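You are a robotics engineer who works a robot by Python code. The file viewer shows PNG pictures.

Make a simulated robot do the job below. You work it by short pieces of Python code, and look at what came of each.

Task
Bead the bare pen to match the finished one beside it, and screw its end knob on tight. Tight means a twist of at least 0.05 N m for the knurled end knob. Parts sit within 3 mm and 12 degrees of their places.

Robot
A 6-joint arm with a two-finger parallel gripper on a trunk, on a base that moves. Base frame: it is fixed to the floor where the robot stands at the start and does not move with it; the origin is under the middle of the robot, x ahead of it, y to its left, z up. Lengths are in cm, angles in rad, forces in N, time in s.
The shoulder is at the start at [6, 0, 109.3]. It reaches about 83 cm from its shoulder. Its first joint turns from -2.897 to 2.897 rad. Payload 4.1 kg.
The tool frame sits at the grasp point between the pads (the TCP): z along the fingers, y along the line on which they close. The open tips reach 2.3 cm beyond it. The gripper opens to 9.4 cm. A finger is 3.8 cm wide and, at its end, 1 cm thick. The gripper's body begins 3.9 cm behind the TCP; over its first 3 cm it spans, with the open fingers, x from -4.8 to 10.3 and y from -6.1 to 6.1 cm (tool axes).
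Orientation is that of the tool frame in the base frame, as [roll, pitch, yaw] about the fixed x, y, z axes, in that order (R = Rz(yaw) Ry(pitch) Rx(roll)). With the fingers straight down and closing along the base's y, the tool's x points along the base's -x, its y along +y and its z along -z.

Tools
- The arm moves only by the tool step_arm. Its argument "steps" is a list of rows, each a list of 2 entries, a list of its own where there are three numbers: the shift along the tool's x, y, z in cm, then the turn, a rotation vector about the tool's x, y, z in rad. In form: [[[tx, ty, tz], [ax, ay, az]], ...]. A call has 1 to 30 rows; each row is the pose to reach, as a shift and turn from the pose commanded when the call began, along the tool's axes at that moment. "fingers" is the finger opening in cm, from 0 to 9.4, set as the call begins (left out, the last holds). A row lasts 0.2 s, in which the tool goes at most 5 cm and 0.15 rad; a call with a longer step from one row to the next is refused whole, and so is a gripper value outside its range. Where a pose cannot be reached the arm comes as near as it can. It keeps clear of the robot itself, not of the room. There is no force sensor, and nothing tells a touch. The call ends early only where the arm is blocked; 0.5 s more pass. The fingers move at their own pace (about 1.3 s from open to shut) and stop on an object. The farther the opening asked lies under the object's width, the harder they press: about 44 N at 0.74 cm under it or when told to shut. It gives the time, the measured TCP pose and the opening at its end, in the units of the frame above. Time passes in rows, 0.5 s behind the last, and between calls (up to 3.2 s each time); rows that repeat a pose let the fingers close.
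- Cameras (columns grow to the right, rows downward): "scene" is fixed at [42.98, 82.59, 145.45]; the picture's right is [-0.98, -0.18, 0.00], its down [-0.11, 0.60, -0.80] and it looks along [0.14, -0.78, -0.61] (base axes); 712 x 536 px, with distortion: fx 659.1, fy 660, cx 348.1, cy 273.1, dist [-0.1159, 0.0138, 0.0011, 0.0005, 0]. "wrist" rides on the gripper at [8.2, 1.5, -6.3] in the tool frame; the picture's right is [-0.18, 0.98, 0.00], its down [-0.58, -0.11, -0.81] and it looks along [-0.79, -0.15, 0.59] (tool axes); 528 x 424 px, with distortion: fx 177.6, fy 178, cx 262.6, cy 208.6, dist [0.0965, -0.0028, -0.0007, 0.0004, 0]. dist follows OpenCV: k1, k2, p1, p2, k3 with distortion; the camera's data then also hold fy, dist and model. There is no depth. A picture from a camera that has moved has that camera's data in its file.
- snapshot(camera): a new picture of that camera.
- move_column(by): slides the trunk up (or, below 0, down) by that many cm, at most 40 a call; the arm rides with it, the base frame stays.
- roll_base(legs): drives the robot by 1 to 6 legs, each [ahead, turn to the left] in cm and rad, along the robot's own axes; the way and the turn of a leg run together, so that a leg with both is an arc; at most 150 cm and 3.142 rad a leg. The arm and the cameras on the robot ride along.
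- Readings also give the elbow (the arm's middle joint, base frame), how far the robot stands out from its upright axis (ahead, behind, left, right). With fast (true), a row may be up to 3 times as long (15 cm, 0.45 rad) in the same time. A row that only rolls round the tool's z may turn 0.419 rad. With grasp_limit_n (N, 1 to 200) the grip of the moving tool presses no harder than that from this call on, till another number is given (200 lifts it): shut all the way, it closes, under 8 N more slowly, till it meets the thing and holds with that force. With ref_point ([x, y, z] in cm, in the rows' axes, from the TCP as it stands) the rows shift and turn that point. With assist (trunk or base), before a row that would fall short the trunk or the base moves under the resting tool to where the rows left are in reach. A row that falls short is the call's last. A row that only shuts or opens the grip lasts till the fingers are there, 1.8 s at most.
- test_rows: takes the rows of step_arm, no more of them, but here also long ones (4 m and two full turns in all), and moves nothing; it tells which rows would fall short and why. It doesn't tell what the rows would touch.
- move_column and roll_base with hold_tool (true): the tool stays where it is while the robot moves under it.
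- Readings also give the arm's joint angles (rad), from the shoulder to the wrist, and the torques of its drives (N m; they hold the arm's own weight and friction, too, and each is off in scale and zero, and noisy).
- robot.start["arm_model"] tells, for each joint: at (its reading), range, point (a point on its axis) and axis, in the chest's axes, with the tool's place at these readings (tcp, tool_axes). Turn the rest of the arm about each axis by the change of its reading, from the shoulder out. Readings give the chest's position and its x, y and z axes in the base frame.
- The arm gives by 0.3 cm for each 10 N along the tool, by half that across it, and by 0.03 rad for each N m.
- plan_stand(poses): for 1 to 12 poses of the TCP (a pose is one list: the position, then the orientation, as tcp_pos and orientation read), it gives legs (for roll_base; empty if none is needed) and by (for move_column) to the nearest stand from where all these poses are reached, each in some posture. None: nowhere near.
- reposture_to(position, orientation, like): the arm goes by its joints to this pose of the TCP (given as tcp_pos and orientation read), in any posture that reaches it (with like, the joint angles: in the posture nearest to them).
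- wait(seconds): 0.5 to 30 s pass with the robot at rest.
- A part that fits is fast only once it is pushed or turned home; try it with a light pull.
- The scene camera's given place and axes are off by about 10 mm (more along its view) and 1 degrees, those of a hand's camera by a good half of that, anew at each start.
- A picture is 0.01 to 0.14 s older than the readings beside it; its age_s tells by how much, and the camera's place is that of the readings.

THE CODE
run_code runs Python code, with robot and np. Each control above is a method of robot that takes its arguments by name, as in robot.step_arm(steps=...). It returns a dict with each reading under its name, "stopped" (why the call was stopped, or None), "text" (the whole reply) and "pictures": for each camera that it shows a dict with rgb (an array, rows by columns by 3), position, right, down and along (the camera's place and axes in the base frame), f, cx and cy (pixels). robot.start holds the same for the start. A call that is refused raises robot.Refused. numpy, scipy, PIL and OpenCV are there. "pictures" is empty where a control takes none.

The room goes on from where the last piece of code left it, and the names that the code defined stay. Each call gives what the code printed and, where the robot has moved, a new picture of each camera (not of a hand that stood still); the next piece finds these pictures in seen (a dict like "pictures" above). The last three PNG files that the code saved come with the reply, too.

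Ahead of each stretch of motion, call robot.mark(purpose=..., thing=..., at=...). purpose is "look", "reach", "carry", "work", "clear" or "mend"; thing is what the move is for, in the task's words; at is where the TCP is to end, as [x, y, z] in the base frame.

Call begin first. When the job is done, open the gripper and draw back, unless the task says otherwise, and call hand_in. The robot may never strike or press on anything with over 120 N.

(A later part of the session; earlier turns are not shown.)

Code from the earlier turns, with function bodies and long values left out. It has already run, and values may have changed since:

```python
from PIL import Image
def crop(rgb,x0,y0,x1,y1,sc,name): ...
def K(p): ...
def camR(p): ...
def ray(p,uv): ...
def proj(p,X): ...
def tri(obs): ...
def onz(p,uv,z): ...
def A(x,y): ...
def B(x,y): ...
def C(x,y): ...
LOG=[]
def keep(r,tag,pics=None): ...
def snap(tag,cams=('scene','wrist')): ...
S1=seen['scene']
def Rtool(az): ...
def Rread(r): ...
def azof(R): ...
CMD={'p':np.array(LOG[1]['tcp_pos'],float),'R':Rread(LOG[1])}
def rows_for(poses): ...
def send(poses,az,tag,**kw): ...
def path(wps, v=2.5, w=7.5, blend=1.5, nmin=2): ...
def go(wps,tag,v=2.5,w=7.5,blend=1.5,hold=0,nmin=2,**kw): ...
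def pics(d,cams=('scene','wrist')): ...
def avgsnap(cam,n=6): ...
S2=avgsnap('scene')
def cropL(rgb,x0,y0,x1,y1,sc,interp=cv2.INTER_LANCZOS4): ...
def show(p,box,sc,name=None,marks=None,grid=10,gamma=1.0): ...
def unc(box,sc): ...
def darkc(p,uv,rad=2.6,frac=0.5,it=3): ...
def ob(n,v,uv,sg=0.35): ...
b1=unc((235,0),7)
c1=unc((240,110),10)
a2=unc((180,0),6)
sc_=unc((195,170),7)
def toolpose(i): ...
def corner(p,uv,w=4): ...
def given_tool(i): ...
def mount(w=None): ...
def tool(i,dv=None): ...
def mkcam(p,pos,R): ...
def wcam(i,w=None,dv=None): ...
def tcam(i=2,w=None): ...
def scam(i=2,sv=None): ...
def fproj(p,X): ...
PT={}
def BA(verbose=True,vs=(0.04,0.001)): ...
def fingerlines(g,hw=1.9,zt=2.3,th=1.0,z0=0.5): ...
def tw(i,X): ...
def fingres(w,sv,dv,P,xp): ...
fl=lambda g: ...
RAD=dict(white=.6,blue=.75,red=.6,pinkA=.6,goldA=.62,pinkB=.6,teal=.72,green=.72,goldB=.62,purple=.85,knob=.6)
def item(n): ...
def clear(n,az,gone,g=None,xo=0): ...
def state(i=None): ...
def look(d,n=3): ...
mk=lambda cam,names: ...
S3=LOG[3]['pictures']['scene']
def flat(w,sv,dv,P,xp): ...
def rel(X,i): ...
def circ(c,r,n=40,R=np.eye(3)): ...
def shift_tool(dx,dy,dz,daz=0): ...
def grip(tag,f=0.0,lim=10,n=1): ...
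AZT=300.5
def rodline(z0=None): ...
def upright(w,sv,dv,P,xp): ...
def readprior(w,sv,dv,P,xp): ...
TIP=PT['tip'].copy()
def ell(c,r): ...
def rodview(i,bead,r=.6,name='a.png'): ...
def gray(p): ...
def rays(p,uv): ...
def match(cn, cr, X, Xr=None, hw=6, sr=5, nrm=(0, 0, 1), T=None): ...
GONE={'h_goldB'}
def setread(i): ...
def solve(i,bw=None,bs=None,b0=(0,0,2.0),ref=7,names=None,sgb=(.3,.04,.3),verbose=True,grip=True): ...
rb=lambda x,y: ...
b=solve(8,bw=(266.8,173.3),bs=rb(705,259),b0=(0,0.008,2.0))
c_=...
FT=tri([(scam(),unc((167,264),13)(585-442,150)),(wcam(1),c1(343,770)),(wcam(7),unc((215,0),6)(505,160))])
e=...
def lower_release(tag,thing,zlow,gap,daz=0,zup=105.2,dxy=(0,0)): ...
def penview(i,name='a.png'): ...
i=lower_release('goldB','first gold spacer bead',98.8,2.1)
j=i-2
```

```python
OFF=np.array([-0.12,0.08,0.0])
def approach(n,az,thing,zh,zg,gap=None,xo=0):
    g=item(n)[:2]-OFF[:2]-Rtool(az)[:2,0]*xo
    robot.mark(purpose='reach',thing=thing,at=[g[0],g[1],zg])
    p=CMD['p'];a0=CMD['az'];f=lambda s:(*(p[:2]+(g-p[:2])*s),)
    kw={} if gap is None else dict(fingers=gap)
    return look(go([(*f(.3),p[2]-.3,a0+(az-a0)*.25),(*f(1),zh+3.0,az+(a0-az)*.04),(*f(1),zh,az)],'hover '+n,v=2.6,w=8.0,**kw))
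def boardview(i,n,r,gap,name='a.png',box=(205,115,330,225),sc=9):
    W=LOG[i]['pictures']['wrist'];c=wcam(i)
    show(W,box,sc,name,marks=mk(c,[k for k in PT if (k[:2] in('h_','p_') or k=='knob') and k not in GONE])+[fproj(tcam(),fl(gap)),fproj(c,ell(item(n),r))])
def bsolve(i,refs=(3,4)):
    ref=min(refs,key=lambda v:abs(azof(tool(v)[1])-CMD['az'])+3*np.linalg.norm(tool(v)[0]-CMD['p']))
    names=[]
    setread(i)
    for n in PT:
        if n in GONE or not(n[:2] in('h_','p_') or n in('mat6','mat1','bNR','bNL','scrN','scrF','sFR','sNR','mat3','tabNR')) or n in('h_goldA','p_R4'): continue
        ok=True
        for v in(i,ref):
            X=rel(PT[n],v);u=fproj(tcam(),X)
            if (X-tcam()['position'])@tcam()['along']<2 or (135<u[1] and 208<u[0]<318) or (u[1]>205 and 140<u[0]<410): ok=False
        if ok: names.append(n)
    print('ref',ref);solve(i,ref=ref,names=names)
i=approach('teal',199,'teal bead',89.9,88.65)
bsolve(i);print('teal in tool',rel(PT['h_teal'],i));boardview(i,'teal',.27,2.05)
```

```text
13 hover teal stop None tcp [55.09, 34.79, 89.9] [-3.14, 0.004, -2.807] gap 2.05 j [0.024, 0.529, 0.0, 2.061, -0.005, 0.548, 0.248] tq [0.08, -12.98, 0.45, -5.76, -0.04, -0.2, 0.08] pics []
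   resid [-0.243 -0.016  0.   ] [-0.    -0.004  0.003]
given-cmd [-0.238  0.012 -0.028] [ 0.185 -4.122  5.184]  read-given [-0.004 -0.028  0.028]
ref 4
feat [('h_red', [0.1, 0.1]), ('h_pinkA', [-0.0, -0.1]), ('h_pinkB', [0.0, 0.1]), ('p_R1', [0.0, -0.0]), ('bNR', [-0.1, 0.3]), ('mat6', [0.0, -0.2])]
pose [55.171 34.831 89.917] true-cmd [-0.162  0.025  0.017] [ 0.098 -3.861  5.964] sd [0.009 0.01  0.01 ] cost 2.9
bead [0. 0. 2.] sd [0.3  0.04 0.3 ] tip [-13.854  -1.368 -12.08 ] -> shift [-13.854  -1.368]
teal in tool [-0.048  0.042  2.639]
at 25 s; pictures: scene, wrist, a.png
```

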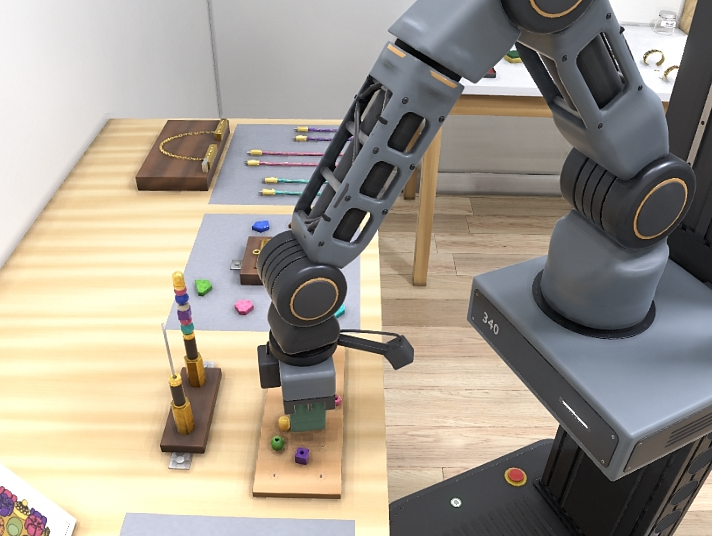

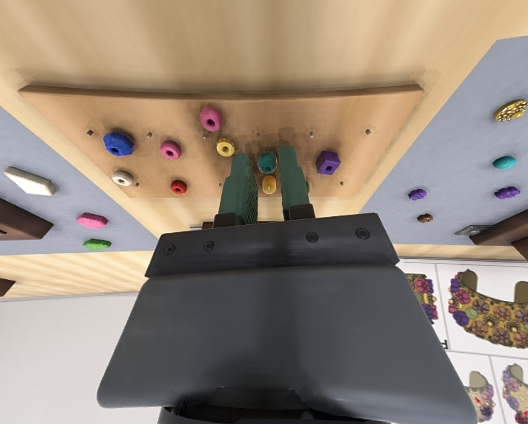

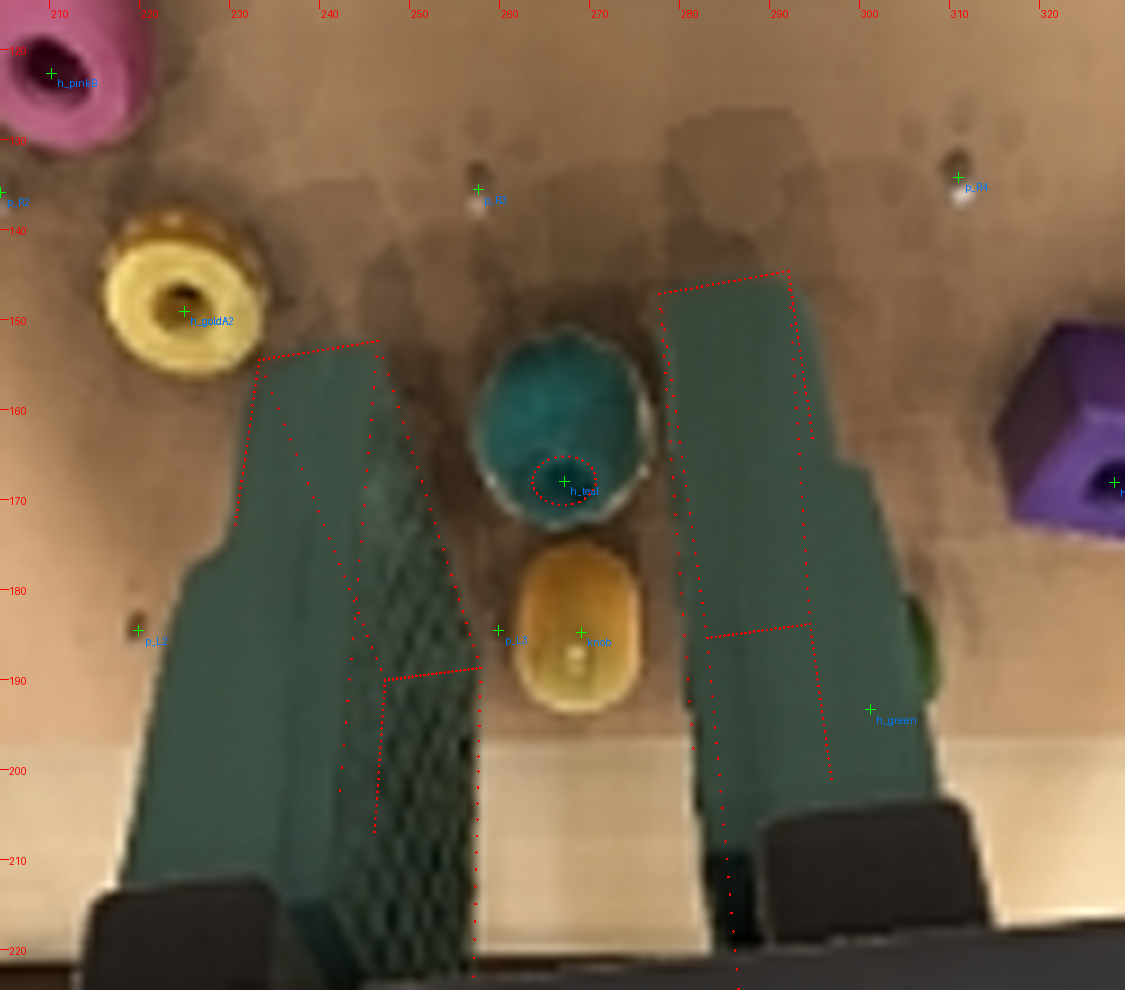

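```python
def pick(n,dx,dy,dz,top,r,lim=10):
    i=look(go([shift_tool(dx,dy,dz*.4),shift_tool(dx,dy,dz)],'down '+n,v=0.8,nmin=3))
    a=show(LOG[i]['pictures']['wrist'],(235,140,300,210),10,None,marks=[fproj(tcam(),ell([0,0,top],r)),fproj(tcam(),fl(LOG[i]['finger_gap']))])
    i=look(grip('close '+n,lim=lim))
    b=show(LOG[i]['pictures']['wrist'],(235,140,300,210),10,None,marks=[fproj(tcam(),ell([0,0,top],r)),fproj(tcam(),fl(LOG[i]['finger_gap']))])
    Image.fromarray(np.hstack([a,b])).save('a.png'); return i
print(rel(PT['h_goldA'],13),rel(PT['knob'],13),rel(PT['p_R3'],13))
i=pick('teal',-0.02,0.04,1.35,1.29,.27)
```

```text
[ 1.563 -2.865  3.491] [-2.613 -0.211  3.321] [ 1.981 -0.288  3.802]
14 down teal stop None tcp [55.28, 34.9, 88.59] [-3.14, 0.003, -2.807] gap 2.05 j [0.024, 0.565, 0.0, 2.056, -0.005, 0.518, 0.248] tq [0.0, -14.17, 0.44, -5.49, -0.08, -0.21, 0.18] pics []
   resid [-0.059  0.05   0.04 ] [-0.001 -0.003  0.003]
given-cmd [-0.087  0.087 -0.012] [-1.193 -2.589  7.286]  read-given [ 0.028 -0.037  0.052]
15 close teal stop None tcp [55.24, 34.9, 88.58] [-3.14, 0.003, -2.807] gap 1.51 j [0.024, 0.565, 0.0, 2.056, -0.005, 0.518, 0.248] tq [0.17, -13.49, 0.32, -5.88, -0.1, -0.12, 0.11] pics []
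   resid [-0.099  0.05   0.03 ] [-0.001 -0.003  0.003]
given-cmd [-0.126  0.096 -0.021] [-1.302 -2.735  7.274]  read-given [ 0.027 -0.046  0.051]
at 27 s; pictures: scene, wrist, a.png
```

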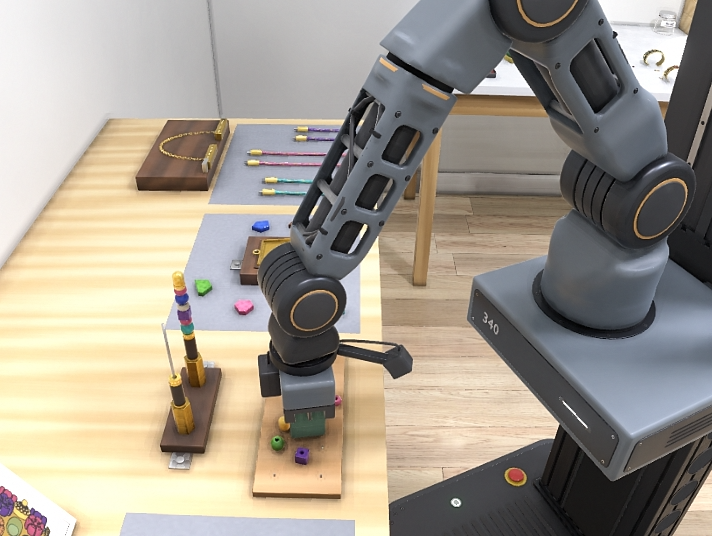

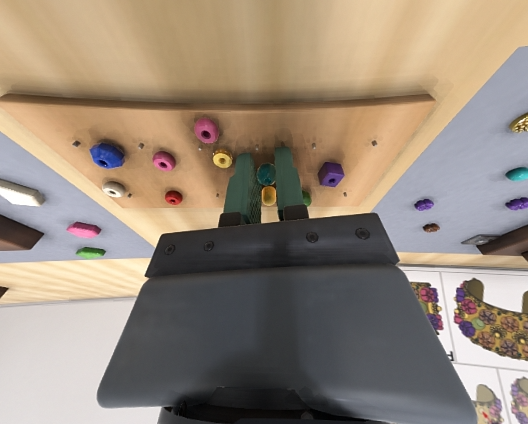

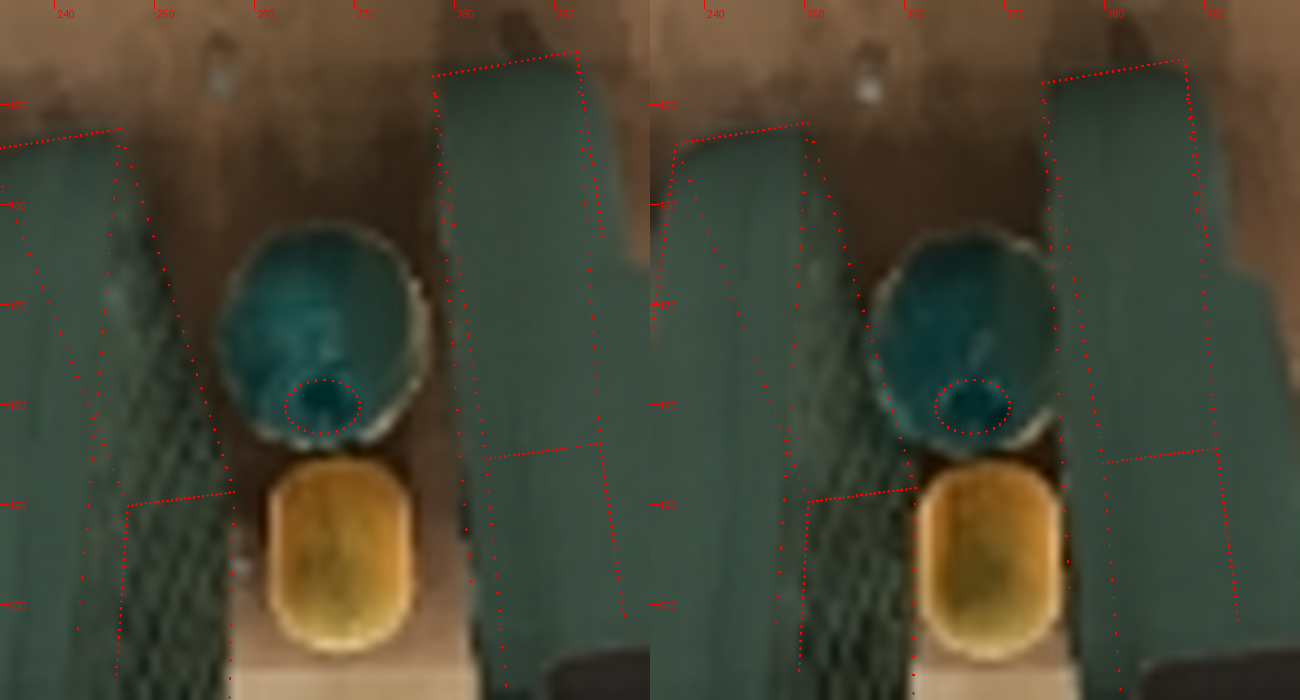

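```python
OFFR=np.array([-0.23,0.12,0.03])
def carry(n,thing,bead,bottom,zlow,clr=0.5):
    GONE.add('h_'+n if n!='knob' else n)
    t=TIP[:2]-OFFR[:2]-Rtool(AZT)[:2,:2]@np.array(bead[:2]);z=102.1+clr+bottom
    robot.mark(purpose='carry',thing=thing,at=[TIP[0],TIP[1],zlow])
    p=CMD['p'];a0=CMD['az'];d=t-p[:2];L=np.linalg.norm(d);u=d/L
    return look(go([(p[0],p[1],91.3,a0),(*(t-u*5.5),z-0.3,a0+(AZT-a0)*.82),(*(t-u*2.2),z+1.0,a0+(AZT-a0)*.97),(*t,z+0.9,AZT),(*t,z,AZT)],'over rod '+n,v=2.3,w=8.0,blend=1.2))
def rodview(i,bead,r=.27,name='a.png',g=0.8):
    W=LOG[i]['pictures']['wrist'];S=LOG[i]['pictures']['scene']
    ax=np.array([[bead[0],bead[1],z] for z in np.linspace(bead[2],7,14)])
    a=show(W,(247,140,287,195),17,None,marks=[fproj(tcam(),circ(bead,r,12)),fproj(tcam(),ax)],grid=5,gamma=g)
    b=show(S,(142,292,182,347),17,None,marks=[fproj(scam(),tw(i,circ(bead,r,12))),fproj(scam(),tw(i,ax))],grid=5,gamma=g)
    Image.fromarray(np.hstack([a,b])).save(name)
ra=unc((247,140),17);rb=lambda x,y:unc((142,292),17)(x-680,y)
GONE.add('collar')
b0=(-0.02,0,1.29)
i=carry('teal','teal bead',b0,2.72,98.8)
solve(i,b0=b0);rodview(i,b0)
```

```text
16 over rod teal stop None tcp [68.62, 38.19, 105.37] [-3.141, -0.005, -1.037] gap 1.5 j [0.113, 0.6, 0.0, 1.375, -0.005, 1.164, -1.611] tq [0.41, -16.41, 0.39, -8.61, -0.21, -0.06, 0.17] pics []
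   resid [-0.27  0.2   0.05] [-0.004 -0.003  0.001]
given-cmd [-0.325  0.266  0.022] [-4.052 -4.617  3.314]  read-given [ 0.055 -0.066  0.028]
feat [('mat5', [-0.1, -0.1]), ('mat6', [0.1, 0.0]), ('sNR', [0.0, 0.0]), ('sNL', [0.0, -0.1]), ('bNL', [0.0, 0.1]), ('h_green', [0.2, -0.1]), ('h_purple', [0.0, -0.0]), ('h_pinkB', [0.1, 0.1]), ('h_goldA2', [0.0, -0.0]), ('p_L2', [-0.3, 0.1]), ('p_R2', [-0.1, -0.1]), ('p_R5', [0.2, 0.2]), ('p_L5', [-0.1, 0.1]), ('p_R3', [-0.1, -0.2])]
pose [ 68.703  38.169 105.266] true-cmd [-0.187  0.179 -0.054] [-3.634 -3.702  3.089] sd [0.029 0.03  0.027] cost 5.1
bead [-0.02  0.    1.29] sd [0.3  0.04 0.3 ] tip [-0.008  0.071  3.216] -> shift [0.012 0.071]
at 31 s; pictures: scene, wrist, a.png
```

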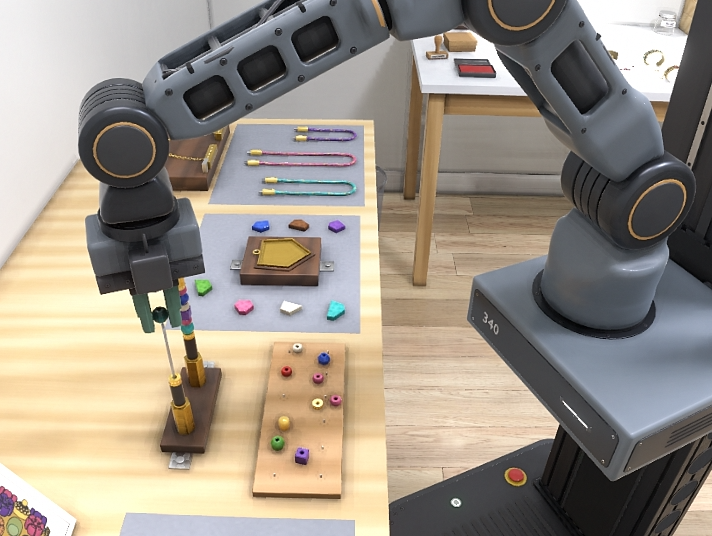

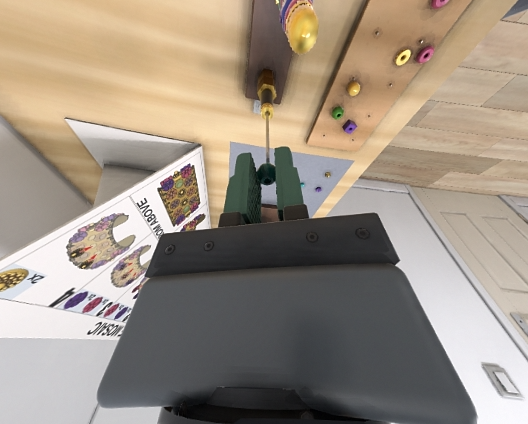

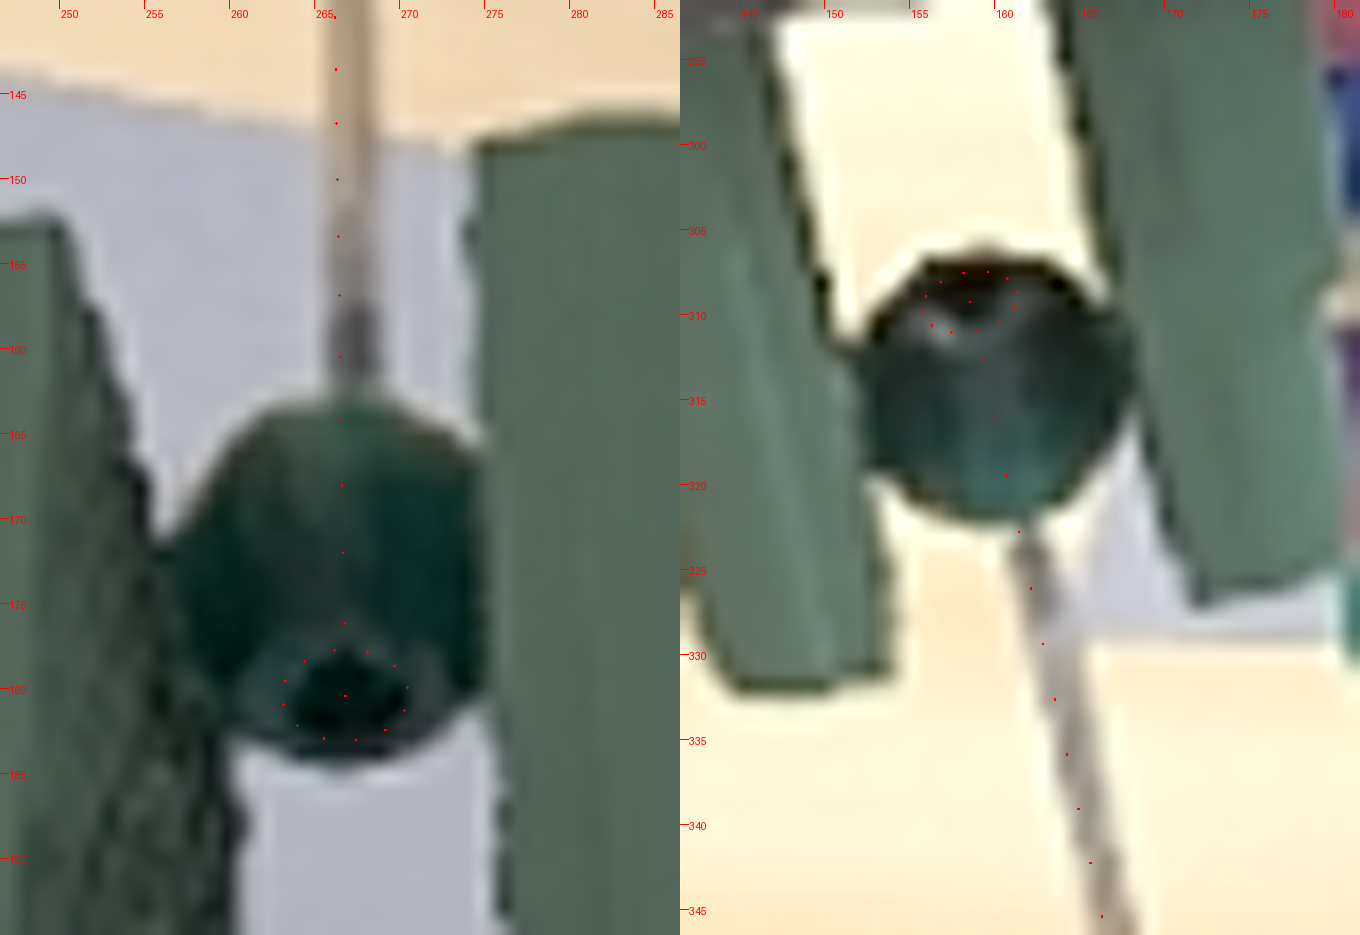

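```python
bt=solve(i,bw=(266.9,180.6),bs=(158.4,308.7),b0=b0,verbose=False);print('top',bt,rel(TIP,i))
bc=solve(i,bw=(266.7,173.9),bs=(159.7,314.4),b0=(-0.02,0,2.0),verbose=False);print('centre',bc,rel(TIP,i))
sh=(rel(TIP,i)-bc)[:2];print(sh)
if np.abs(sh).max()<0.15:
    i=look(go([shift_tool(sh[0],sh[1],0.25),shift_tool(sh[0],sh[1],2.4)],'thread teal',v=0.55,nmin=3,blend=0.8))
    solve(i,b0=bt);rodview(i,bt)
```

```text
top [0.017 0.005 1.239] [-0.004  0.074  3.213]
centre [-0.007  0.     1.958] [-0.007  0.071  3.217]
[0.    0.071]
17 thread teal stop None tcp [68.67, 38.19, 102.89] [-3.141, -0.005, -1.037] gap 1.5 j [0.112, 0.623, 0.0, 1.412, -0.005, 1.107, -1.609] tq [-0.02, -16.81, 0.48, -8.27, -0.14, -0.23, 0.15] pics []
   resid [-0.159  0.236 -0.03 ] [-0.004 -0.003  0.001]
given-cmd [-0.364  0.197 -0.019] [-2.133 -3.442  2.396]  read-given [ 0.205  0.039 -0.011]
feat [('mat5', [0.0, -0.0]), ('mat6', [-0.1, -0.0]), ('sNR', [-0.1, -0.1]), ('sNL', [-0.0, -0.0]), ('bNL', [-0.0, 0.1]), ('h_green', [0.1, -0.1]), ('h_purple', [0.2, -0.1]), ('h_pinkB', [0.0, -0.1]), ('h_goldA2', [0.1, 0.0]), ('p_L2', [-0.3, 0.2]), ('p_R2', [0.1, 0.0]), ('p_R5', [0.2, 0.1]), ('p_L5', [-0.2, -0.1])]
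pose [ 68.625  38.103 102.918] true-cmd [-0.204  0.15  -0.002] [-3.349 -2.742  2.348] sd [0.026 0.027 0.025] cost 3.9
bead [0.017 0.005 1.239] sd [0.3  0.04 0.3 ] tip [-0.011 -0.033  0.869] -> shift [-0.029 -0.038]
at 33 s; pictures: scene, wrist, a.png
```

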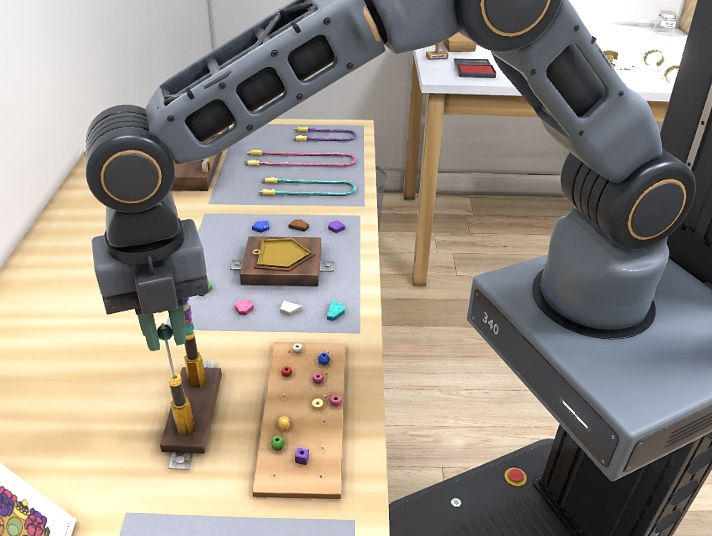

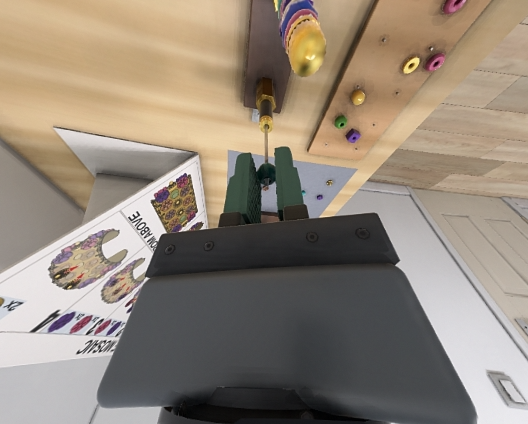

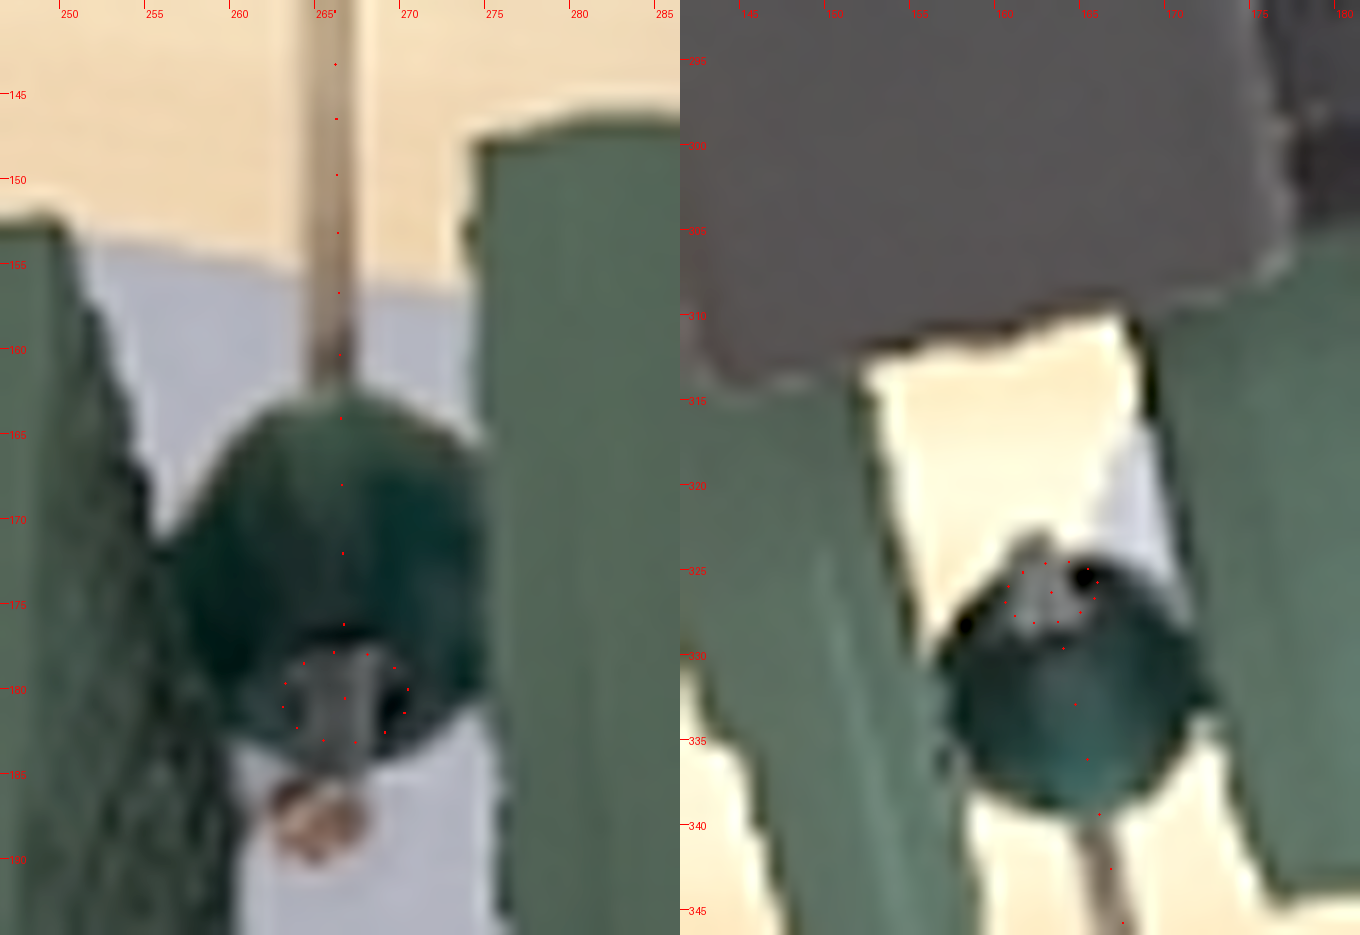

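```python
i=lower_release('teal','teal bead',98.8,2.1,dxy=(0.02,0.02))
penview(i)
RAD.update(pinkA=.64,pinkB=.64,white=.64,blue=.78)
def best(n,gone,g=2.05,azs=range(150,321,2),xos=(-1.2,-1.0,-.8,-.6,-.4,-.2,0,.2,.4,.6,.8,1.0,1.2)):
    for xo in xos:
        L=[(clear(n,az,gone,g=g,xo=xo),az) for az in azs]; L.sort(reverse=True); print(n,xo,L[0],[(a) for c,a in sorted(L,key=lambda t:t[1]) if c[0]>0.18])
best('pinkB',['goldB','teal']);best('pinkA',['goldB','teal'])
```

```text
18 lower teal stop None tcp [68.72, 38.2, 98.86] [-3.141, -0.005, -1.037] gap 1.5 j [0.112, 0.681, 0.0, 1.447, -0.005, 1.014, -1.607] tq [0.16, -17.45, 0.4, -7.94, -0.13, -0.22, 0.14] pics []
   resid [-0.129  0.226  0.06 ] [-0.004 -0.003  0.001]
given-cmd [-0.271  0.254 -0.062] [-3.586 -3.973  3.762]  read-given [ 0.142 -0.027  0.122]
19 open teal stop None tcp [68.69, 38.05, 98.88] [-3.138, 0.001, -1.036] gap 2.06 j [0.115, 0.679, 0.0, 1.45, 0.0, 1.011, -1.614] tq [-0.26, -16.65, 0.39, -8.32, -0.13, -0.08, 0.16] pics []
   resid [-0.159  0.076  0.08 ] [ 0.003 -0.003  0.002]
20 rise teal stop None tcp [68.62, 38.18, 105.28] [-3.138, 0.001, -1.036] gap 2.06 j [0.115, 0.597, 0.0, 1.384, 0.0, 1.157, -1.613] tq [0.21, -16.47, 0.36, -8.69, -0.13, -0.09, 0.14] pics []
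   resid [-0.229  0.206  0.08 ] [ 0.003 -0.003  0.002]
given-cmd [-0.365  0.229  0.1  ] [ 3.816 -2.515  4.3  ]  read-given [ 0.136 -0.023 -0.02 ]
pinkB -1.2 ((0.6, 'p_R2'), 178) [158, 160, 162, 164, 166, 168, 170, 172, 174, 176, 178, 180, 182, 184, 186, 188, 190, 192, 194, 196, 198, 200, 202, 204]
pinkB -1.0 ((0.4, 'p_R2'), 178) [166, 168, 170, 172, 174, 176, 178, 180, 182, 184, 186, 188, 190, 192, 194]
pinkB -0.8 ((0.2, 'p_R2'), 178) [176, 178]
pinkB -0.6 ((0.0, 'p_R2'), 178) []
pinkB -0.4 ((-0.1, 'p_R2'), 220) []
pinkB -0.2 ((-0.1, 'p_R2'), 208) []
pinkB 0 ((-0.1, 'p_R2'), 204) []
pinkB 0.2 ((-0.1, 'p_R2'), 202) []
pinkB 0.4 ((-0.1, 'p_R2'), 202) []
pinkB 0.6 ((-0.1, 'p_R2'), 202) []
pinkB 0.8 ((-0.1, 'p_R2'), 202) []
pinkB 1.0 ((-0.1, 'p_R2'), 202) []
pinkB 1.2 ((-0.1, 'p_R2'), 202) []
pinkA -1.2 ((-0.1, 'p_R1'), 208) []
pinkA -1.0 ((-0.1, 'p_R1'), 208) []
pinkA -0.8 ((-0.1, 'p_R1'), 208) []
pinkA -0.6 ((-0.1, 'p_R1'), 272) []
pinkA -0.4 ((-0.04, 'blue'), 256) []
pinkA -0.2 ((0.07, 'blue'), 250) []
pinkA 0 ((0.2, 'blue'), 246) [246]
pinkA 0.2 ((0.31, 'blue'), 242) [238, 240, 242, 244, 246]
pinkA 0.4 ((0.36, 'goldA'), 238) [232, 234, 236, 238, 240, 242, 244, 246]
pinkA 0.6 ((0.38, 'p_R1'), 232) [226, 228, 230, 232, 234, 236, 238, 240, 242, 244, 246]
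pinkA 0.8 ((0.43, 'p_R1'), 230) [220, 222, 224, 226, 228, 230, 232, 234, 236]
pinkA 1.0 ((0.54, 'p_R1'), 228) [218, 220, 222, 224, 226, 228, 230, 232, 234, 236]
pinkA 1.2 ((0.6, 'red'), 226) [190, 192, 218, 220, 222, 224, 226, 228, 230, 232, 234, 236]
at 36 s; pictures: scene, wrist, a.png
```

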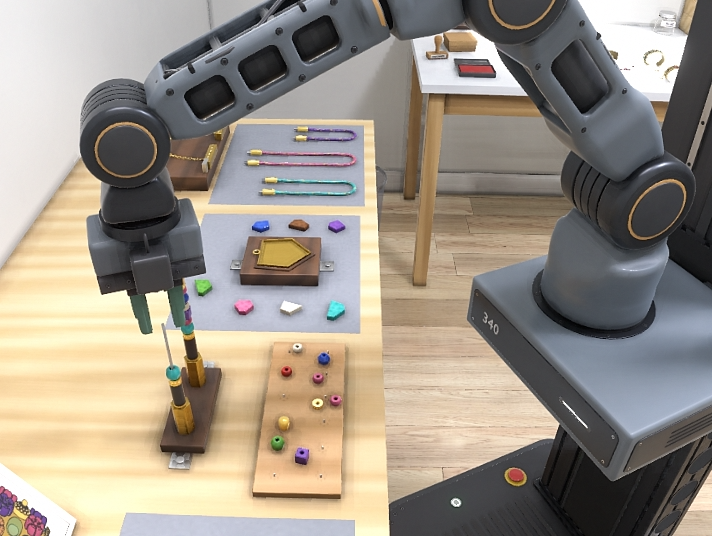

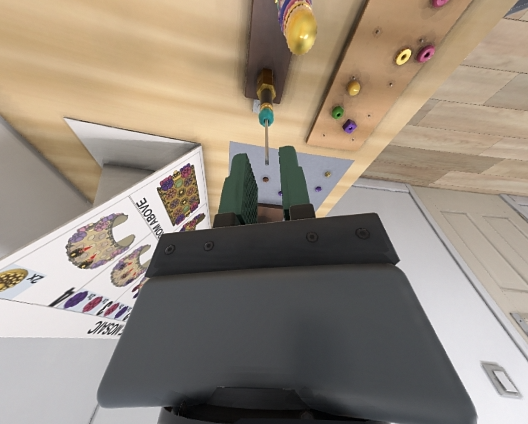

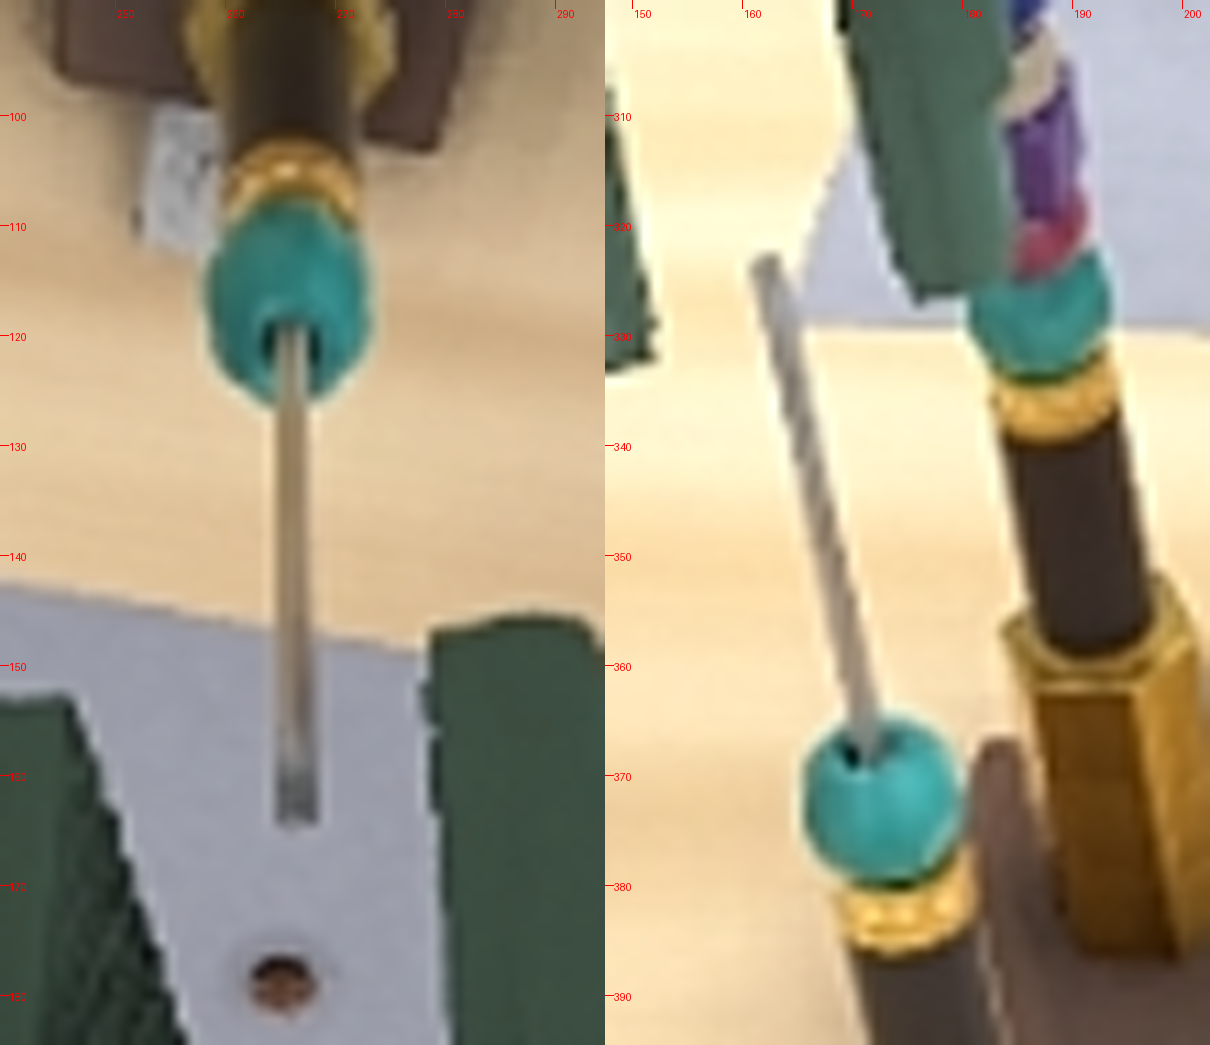

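```python
OFF=np.array([-0.13,0.05,0.0])
i=approach('pinkA',240,'first pink bead',89.7,88.35,xo=0.3)
bsolve(i,(3,4,13));print('pinkA in tool',rel(PT['h_pinkA'],i),[(n,rel(PT[n],i)) for n in('h_blue','p_R1','p_R2','h_goldA')]);boardview(i,'pinkA',.27,2.05)
```

```text
21 hover pinkA stop None tcp [55.62, 27.88, 89.78] [-3.138, -0.003, -2.09] gap 2.06 j [0.188, 0.478, 0.0, 2.168, -0.009, 0.496, -0.625] tq [0.33, -12.21, 0.54, -5.59, -0.18, -0.22, 0.07] pics []
   resid [-0.136  0.035  0.08 ] [-0.004 -0.002  0.004]
given-cmd [-0.261  0.246 -0.104] [-2.945 -1.338  6.248]  read-given [ 0.125 -0.211  0.184]
ref 4
feat [('mat6', [-0.0, 0.0]), ('mat3', [-0.0, -0.0])]
pose [55.679 27.929 89.732] true-cmd [-0.077  0.084  0.032] [-3.475 -1.311  4.709] sd [0.032 0.034 0.022] cost 0.5
bead [0. 0. 2.] sd [0.3  0.04 0.3 ] tip [-15.259  -6.242 -12.335] -> shift [-15.259  -6.242]
pinkA in tool [0.349 0.039 3.029] [('h_blue', array([ 3.093, -1.447,  2.389])), ('p_R1', array([1.795, 0.147, 3.644])), ('p_R2', array([-1.149,  2.542,  3.623])), ('h_goldA', array([-2.698,  2.721,  3.295]))]
at 39 s; pictures: scene, wrist, a.png
```

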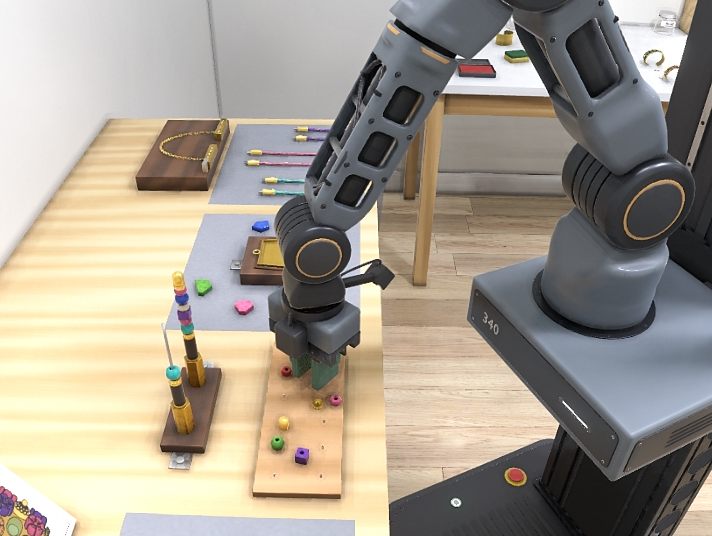

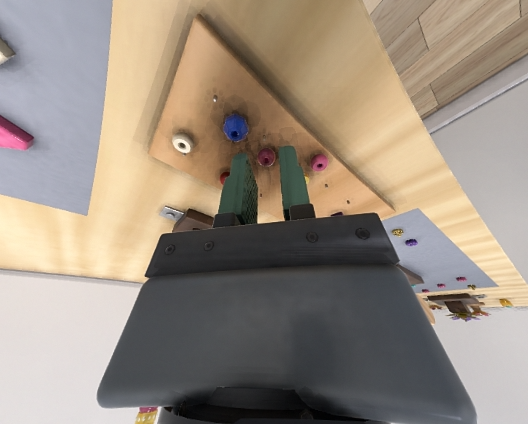

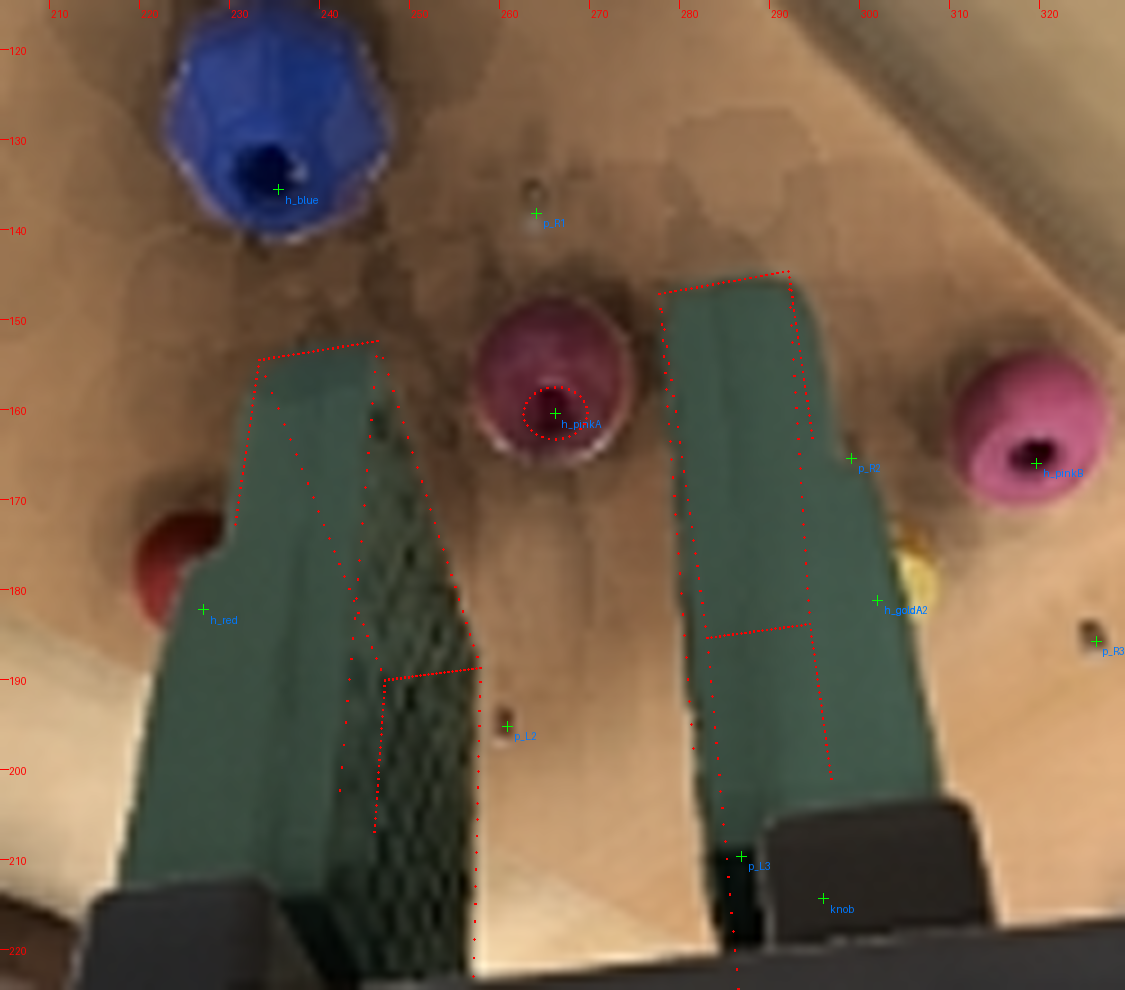

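```python
i=pick('pinkA',0.03,0.01,1.42,1.61,.27)
import shutil; shutil.copy('a.png','b.png')
assert 1.1<LOG[i]['finger_gap']<1.5
def inhand(i,uv,z):
    return onz(tcam(),uv,z)
b0=(0.33,0,1.61)
show(LOG[i]['pictures']['wrist'],(247,150,287,190),17,'c.png',marks=[fproj(tcam(),circ(b0,.27,12))],grid=5,gamma=.8)
```

```text
22 down pinkA stop None tcp [55.43, 27.99, 88.3] [-3.138, -0.003, -2.089] gap 2.06 j [0.188, 0.517, 0.0, 2.166, -0.01, 0.461, -0.625] tq [0.15, -12.99, 0.17, -5.56, -0.14, -0.16, 0.12] pics []
   resid [-0.302  0.166  0.02 ] [-0.004 -0.002  0.005]
given-cmd [-0.211  0.252  0.079] [-4.125 -1.37   6.813]  read-given [-0.091 -0.086 -0.059]
23 close pinkA stop None tcp [55.43, 28.0, 88.29] [-3.138, -0.003, -2.089] gap 1.37 j [0.188, 0.517, 0.0, 2.166, -0.01, 0.459, -0.625] tq [0.25, -12.82, 0.28, -5.49, -0.13, -0.11, 0.11] pics []
   resid [-0.302  0.176  0.01 ] [-0.004 -0.002  0.005]
given-cmd [-0.218  0.262  0.07 ] [-4.074 -1.666  6.628]  read-given [-0.084 -0.086 -0.06 ]
at 41 s; pictures: scene, wrist, a.png, b.png, c.png
```

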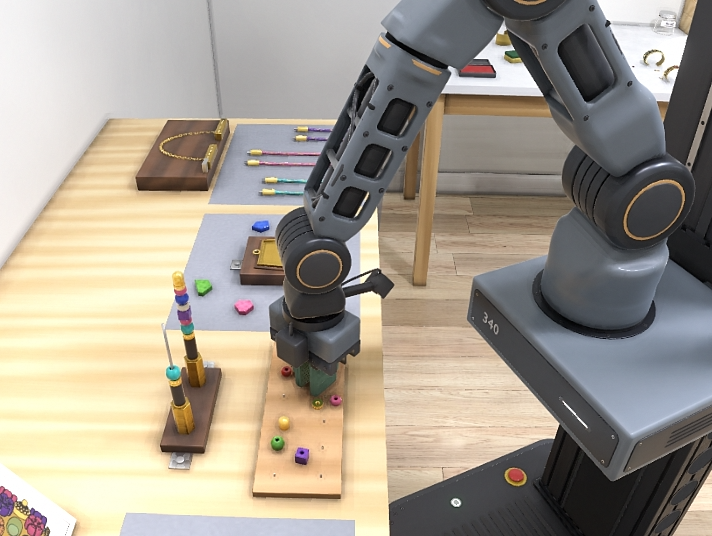

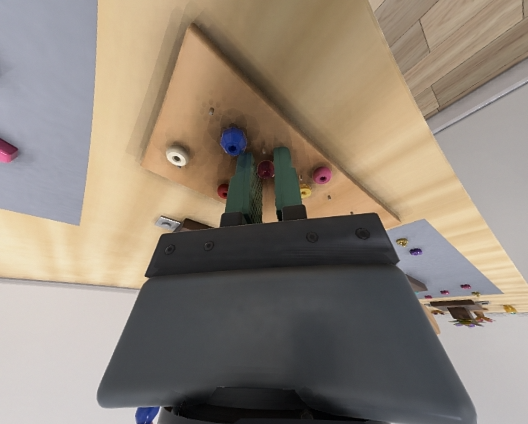

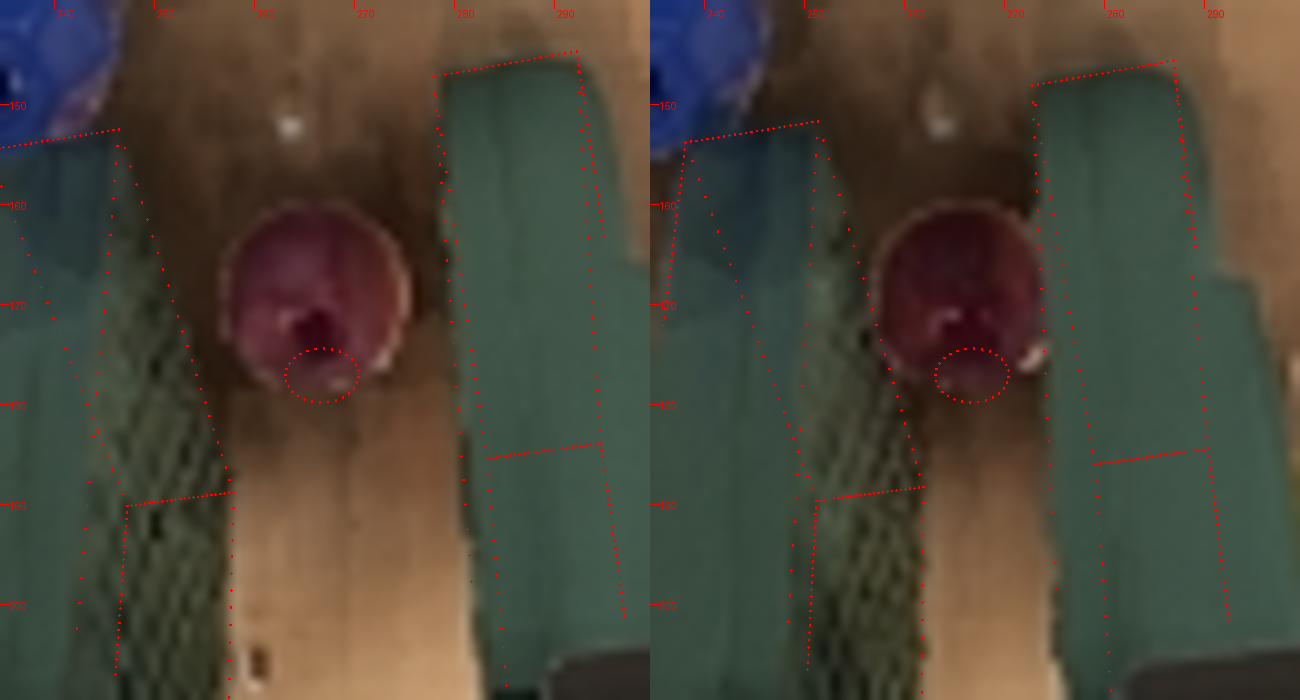

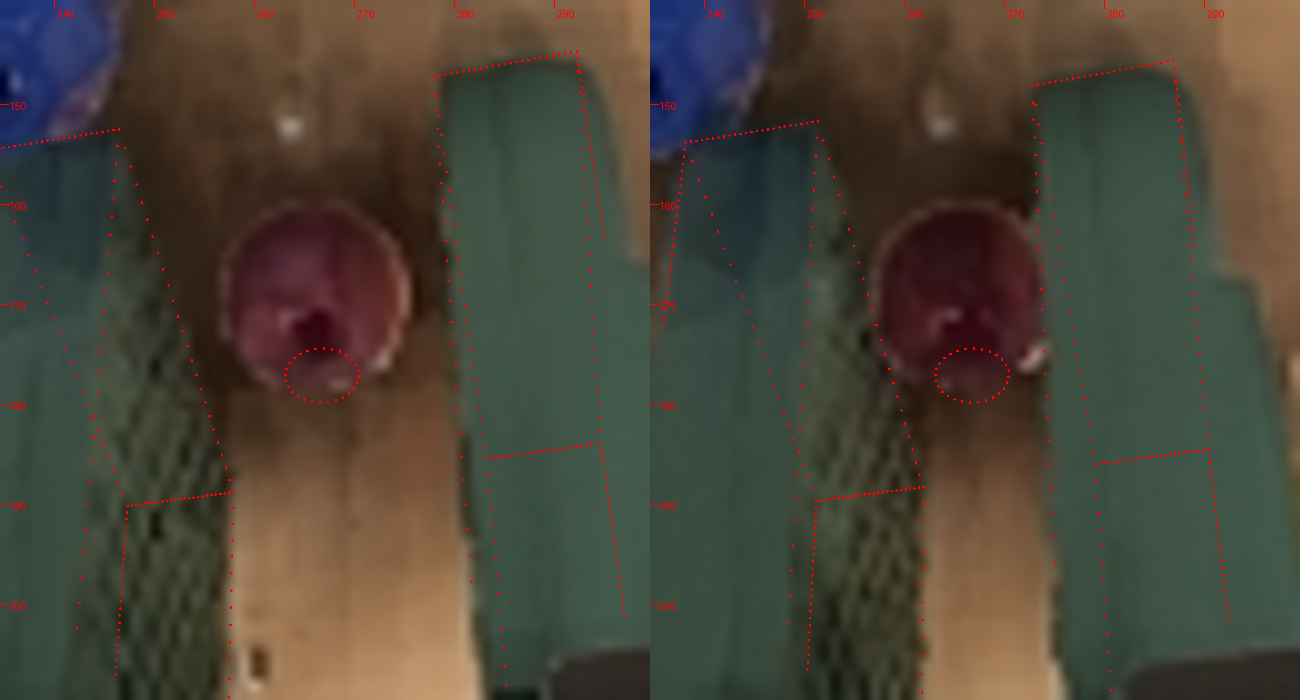

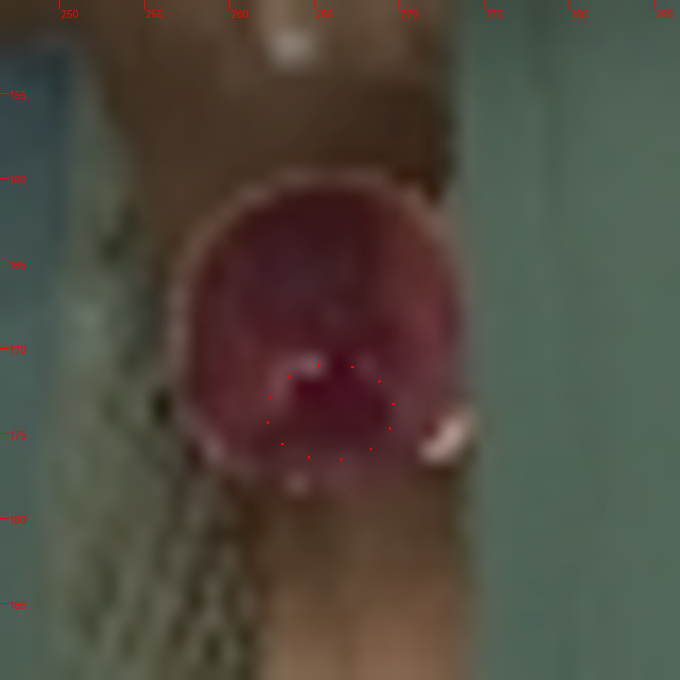

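```python
OFFR=np.array([-0.21,0.15,0.0])
b0=(0.35,0,1.61)
i=carry('pinkA','first pink bead',b0,2.48,98.8)
solve(i,b0=b0);rodview(i,b0)
```

```text
24 over rod pinkA stop None tcp [68.46, 38.34, 105.11] [3.14, -0.001, -1.037] gap 1.37 j [0.108, 0.6, 0.0, 1.384, 0.0, 1.157, -1.607] tq [0.17, -17.26, 0.28, -8.26, -0.1, -0.22, 0.19] pics []
   resid [-0.222  0.061  0.03 ] [-0.002  0.001  0.001]
given-cmd [-0.294  0.101 -0.123] [-1.19  -0.488  4.618]  read-given [ 0.071 -0.04   0.153]
feat [('mat5', [0.1, 0.1]), ('mat6', [-0.1, 0.3]), ('sNR', [-0.0, -0.0]), ('sNL', [0.1, -0.0]), ('bNL', [-0.0, -0.1]), ('h_green', [-0.1, -0.1]), ('h_purple', [0.1, 0.0]), ('h_pinkB', [0.2, -0.1]), ('h_goldA2', [0.2, -0.1]), ('p_L2', [-0.3, 0.4]), ('p_R2', [0.0, -0.0]), ('p_R5', [0.1, 0.3]), ('p_L5', [-0.3, -0.2]), ('p_R3', [-0.3, -0.1])]
pose [ 68.483  38.432 104.997] true-cmd [-0.199  0.153 -0.083] [-0.618  0.446  4.066] sd [0.03  0.032 0.028] cost 9.9
bead [0.35 0.   1.61] sd [0.3  0.04 0.3 ] tip [0.346 0.01  2.948] -> shift [-0.004  0.01 ]
at 44 s; pictures: scene, wrist, a.png
```

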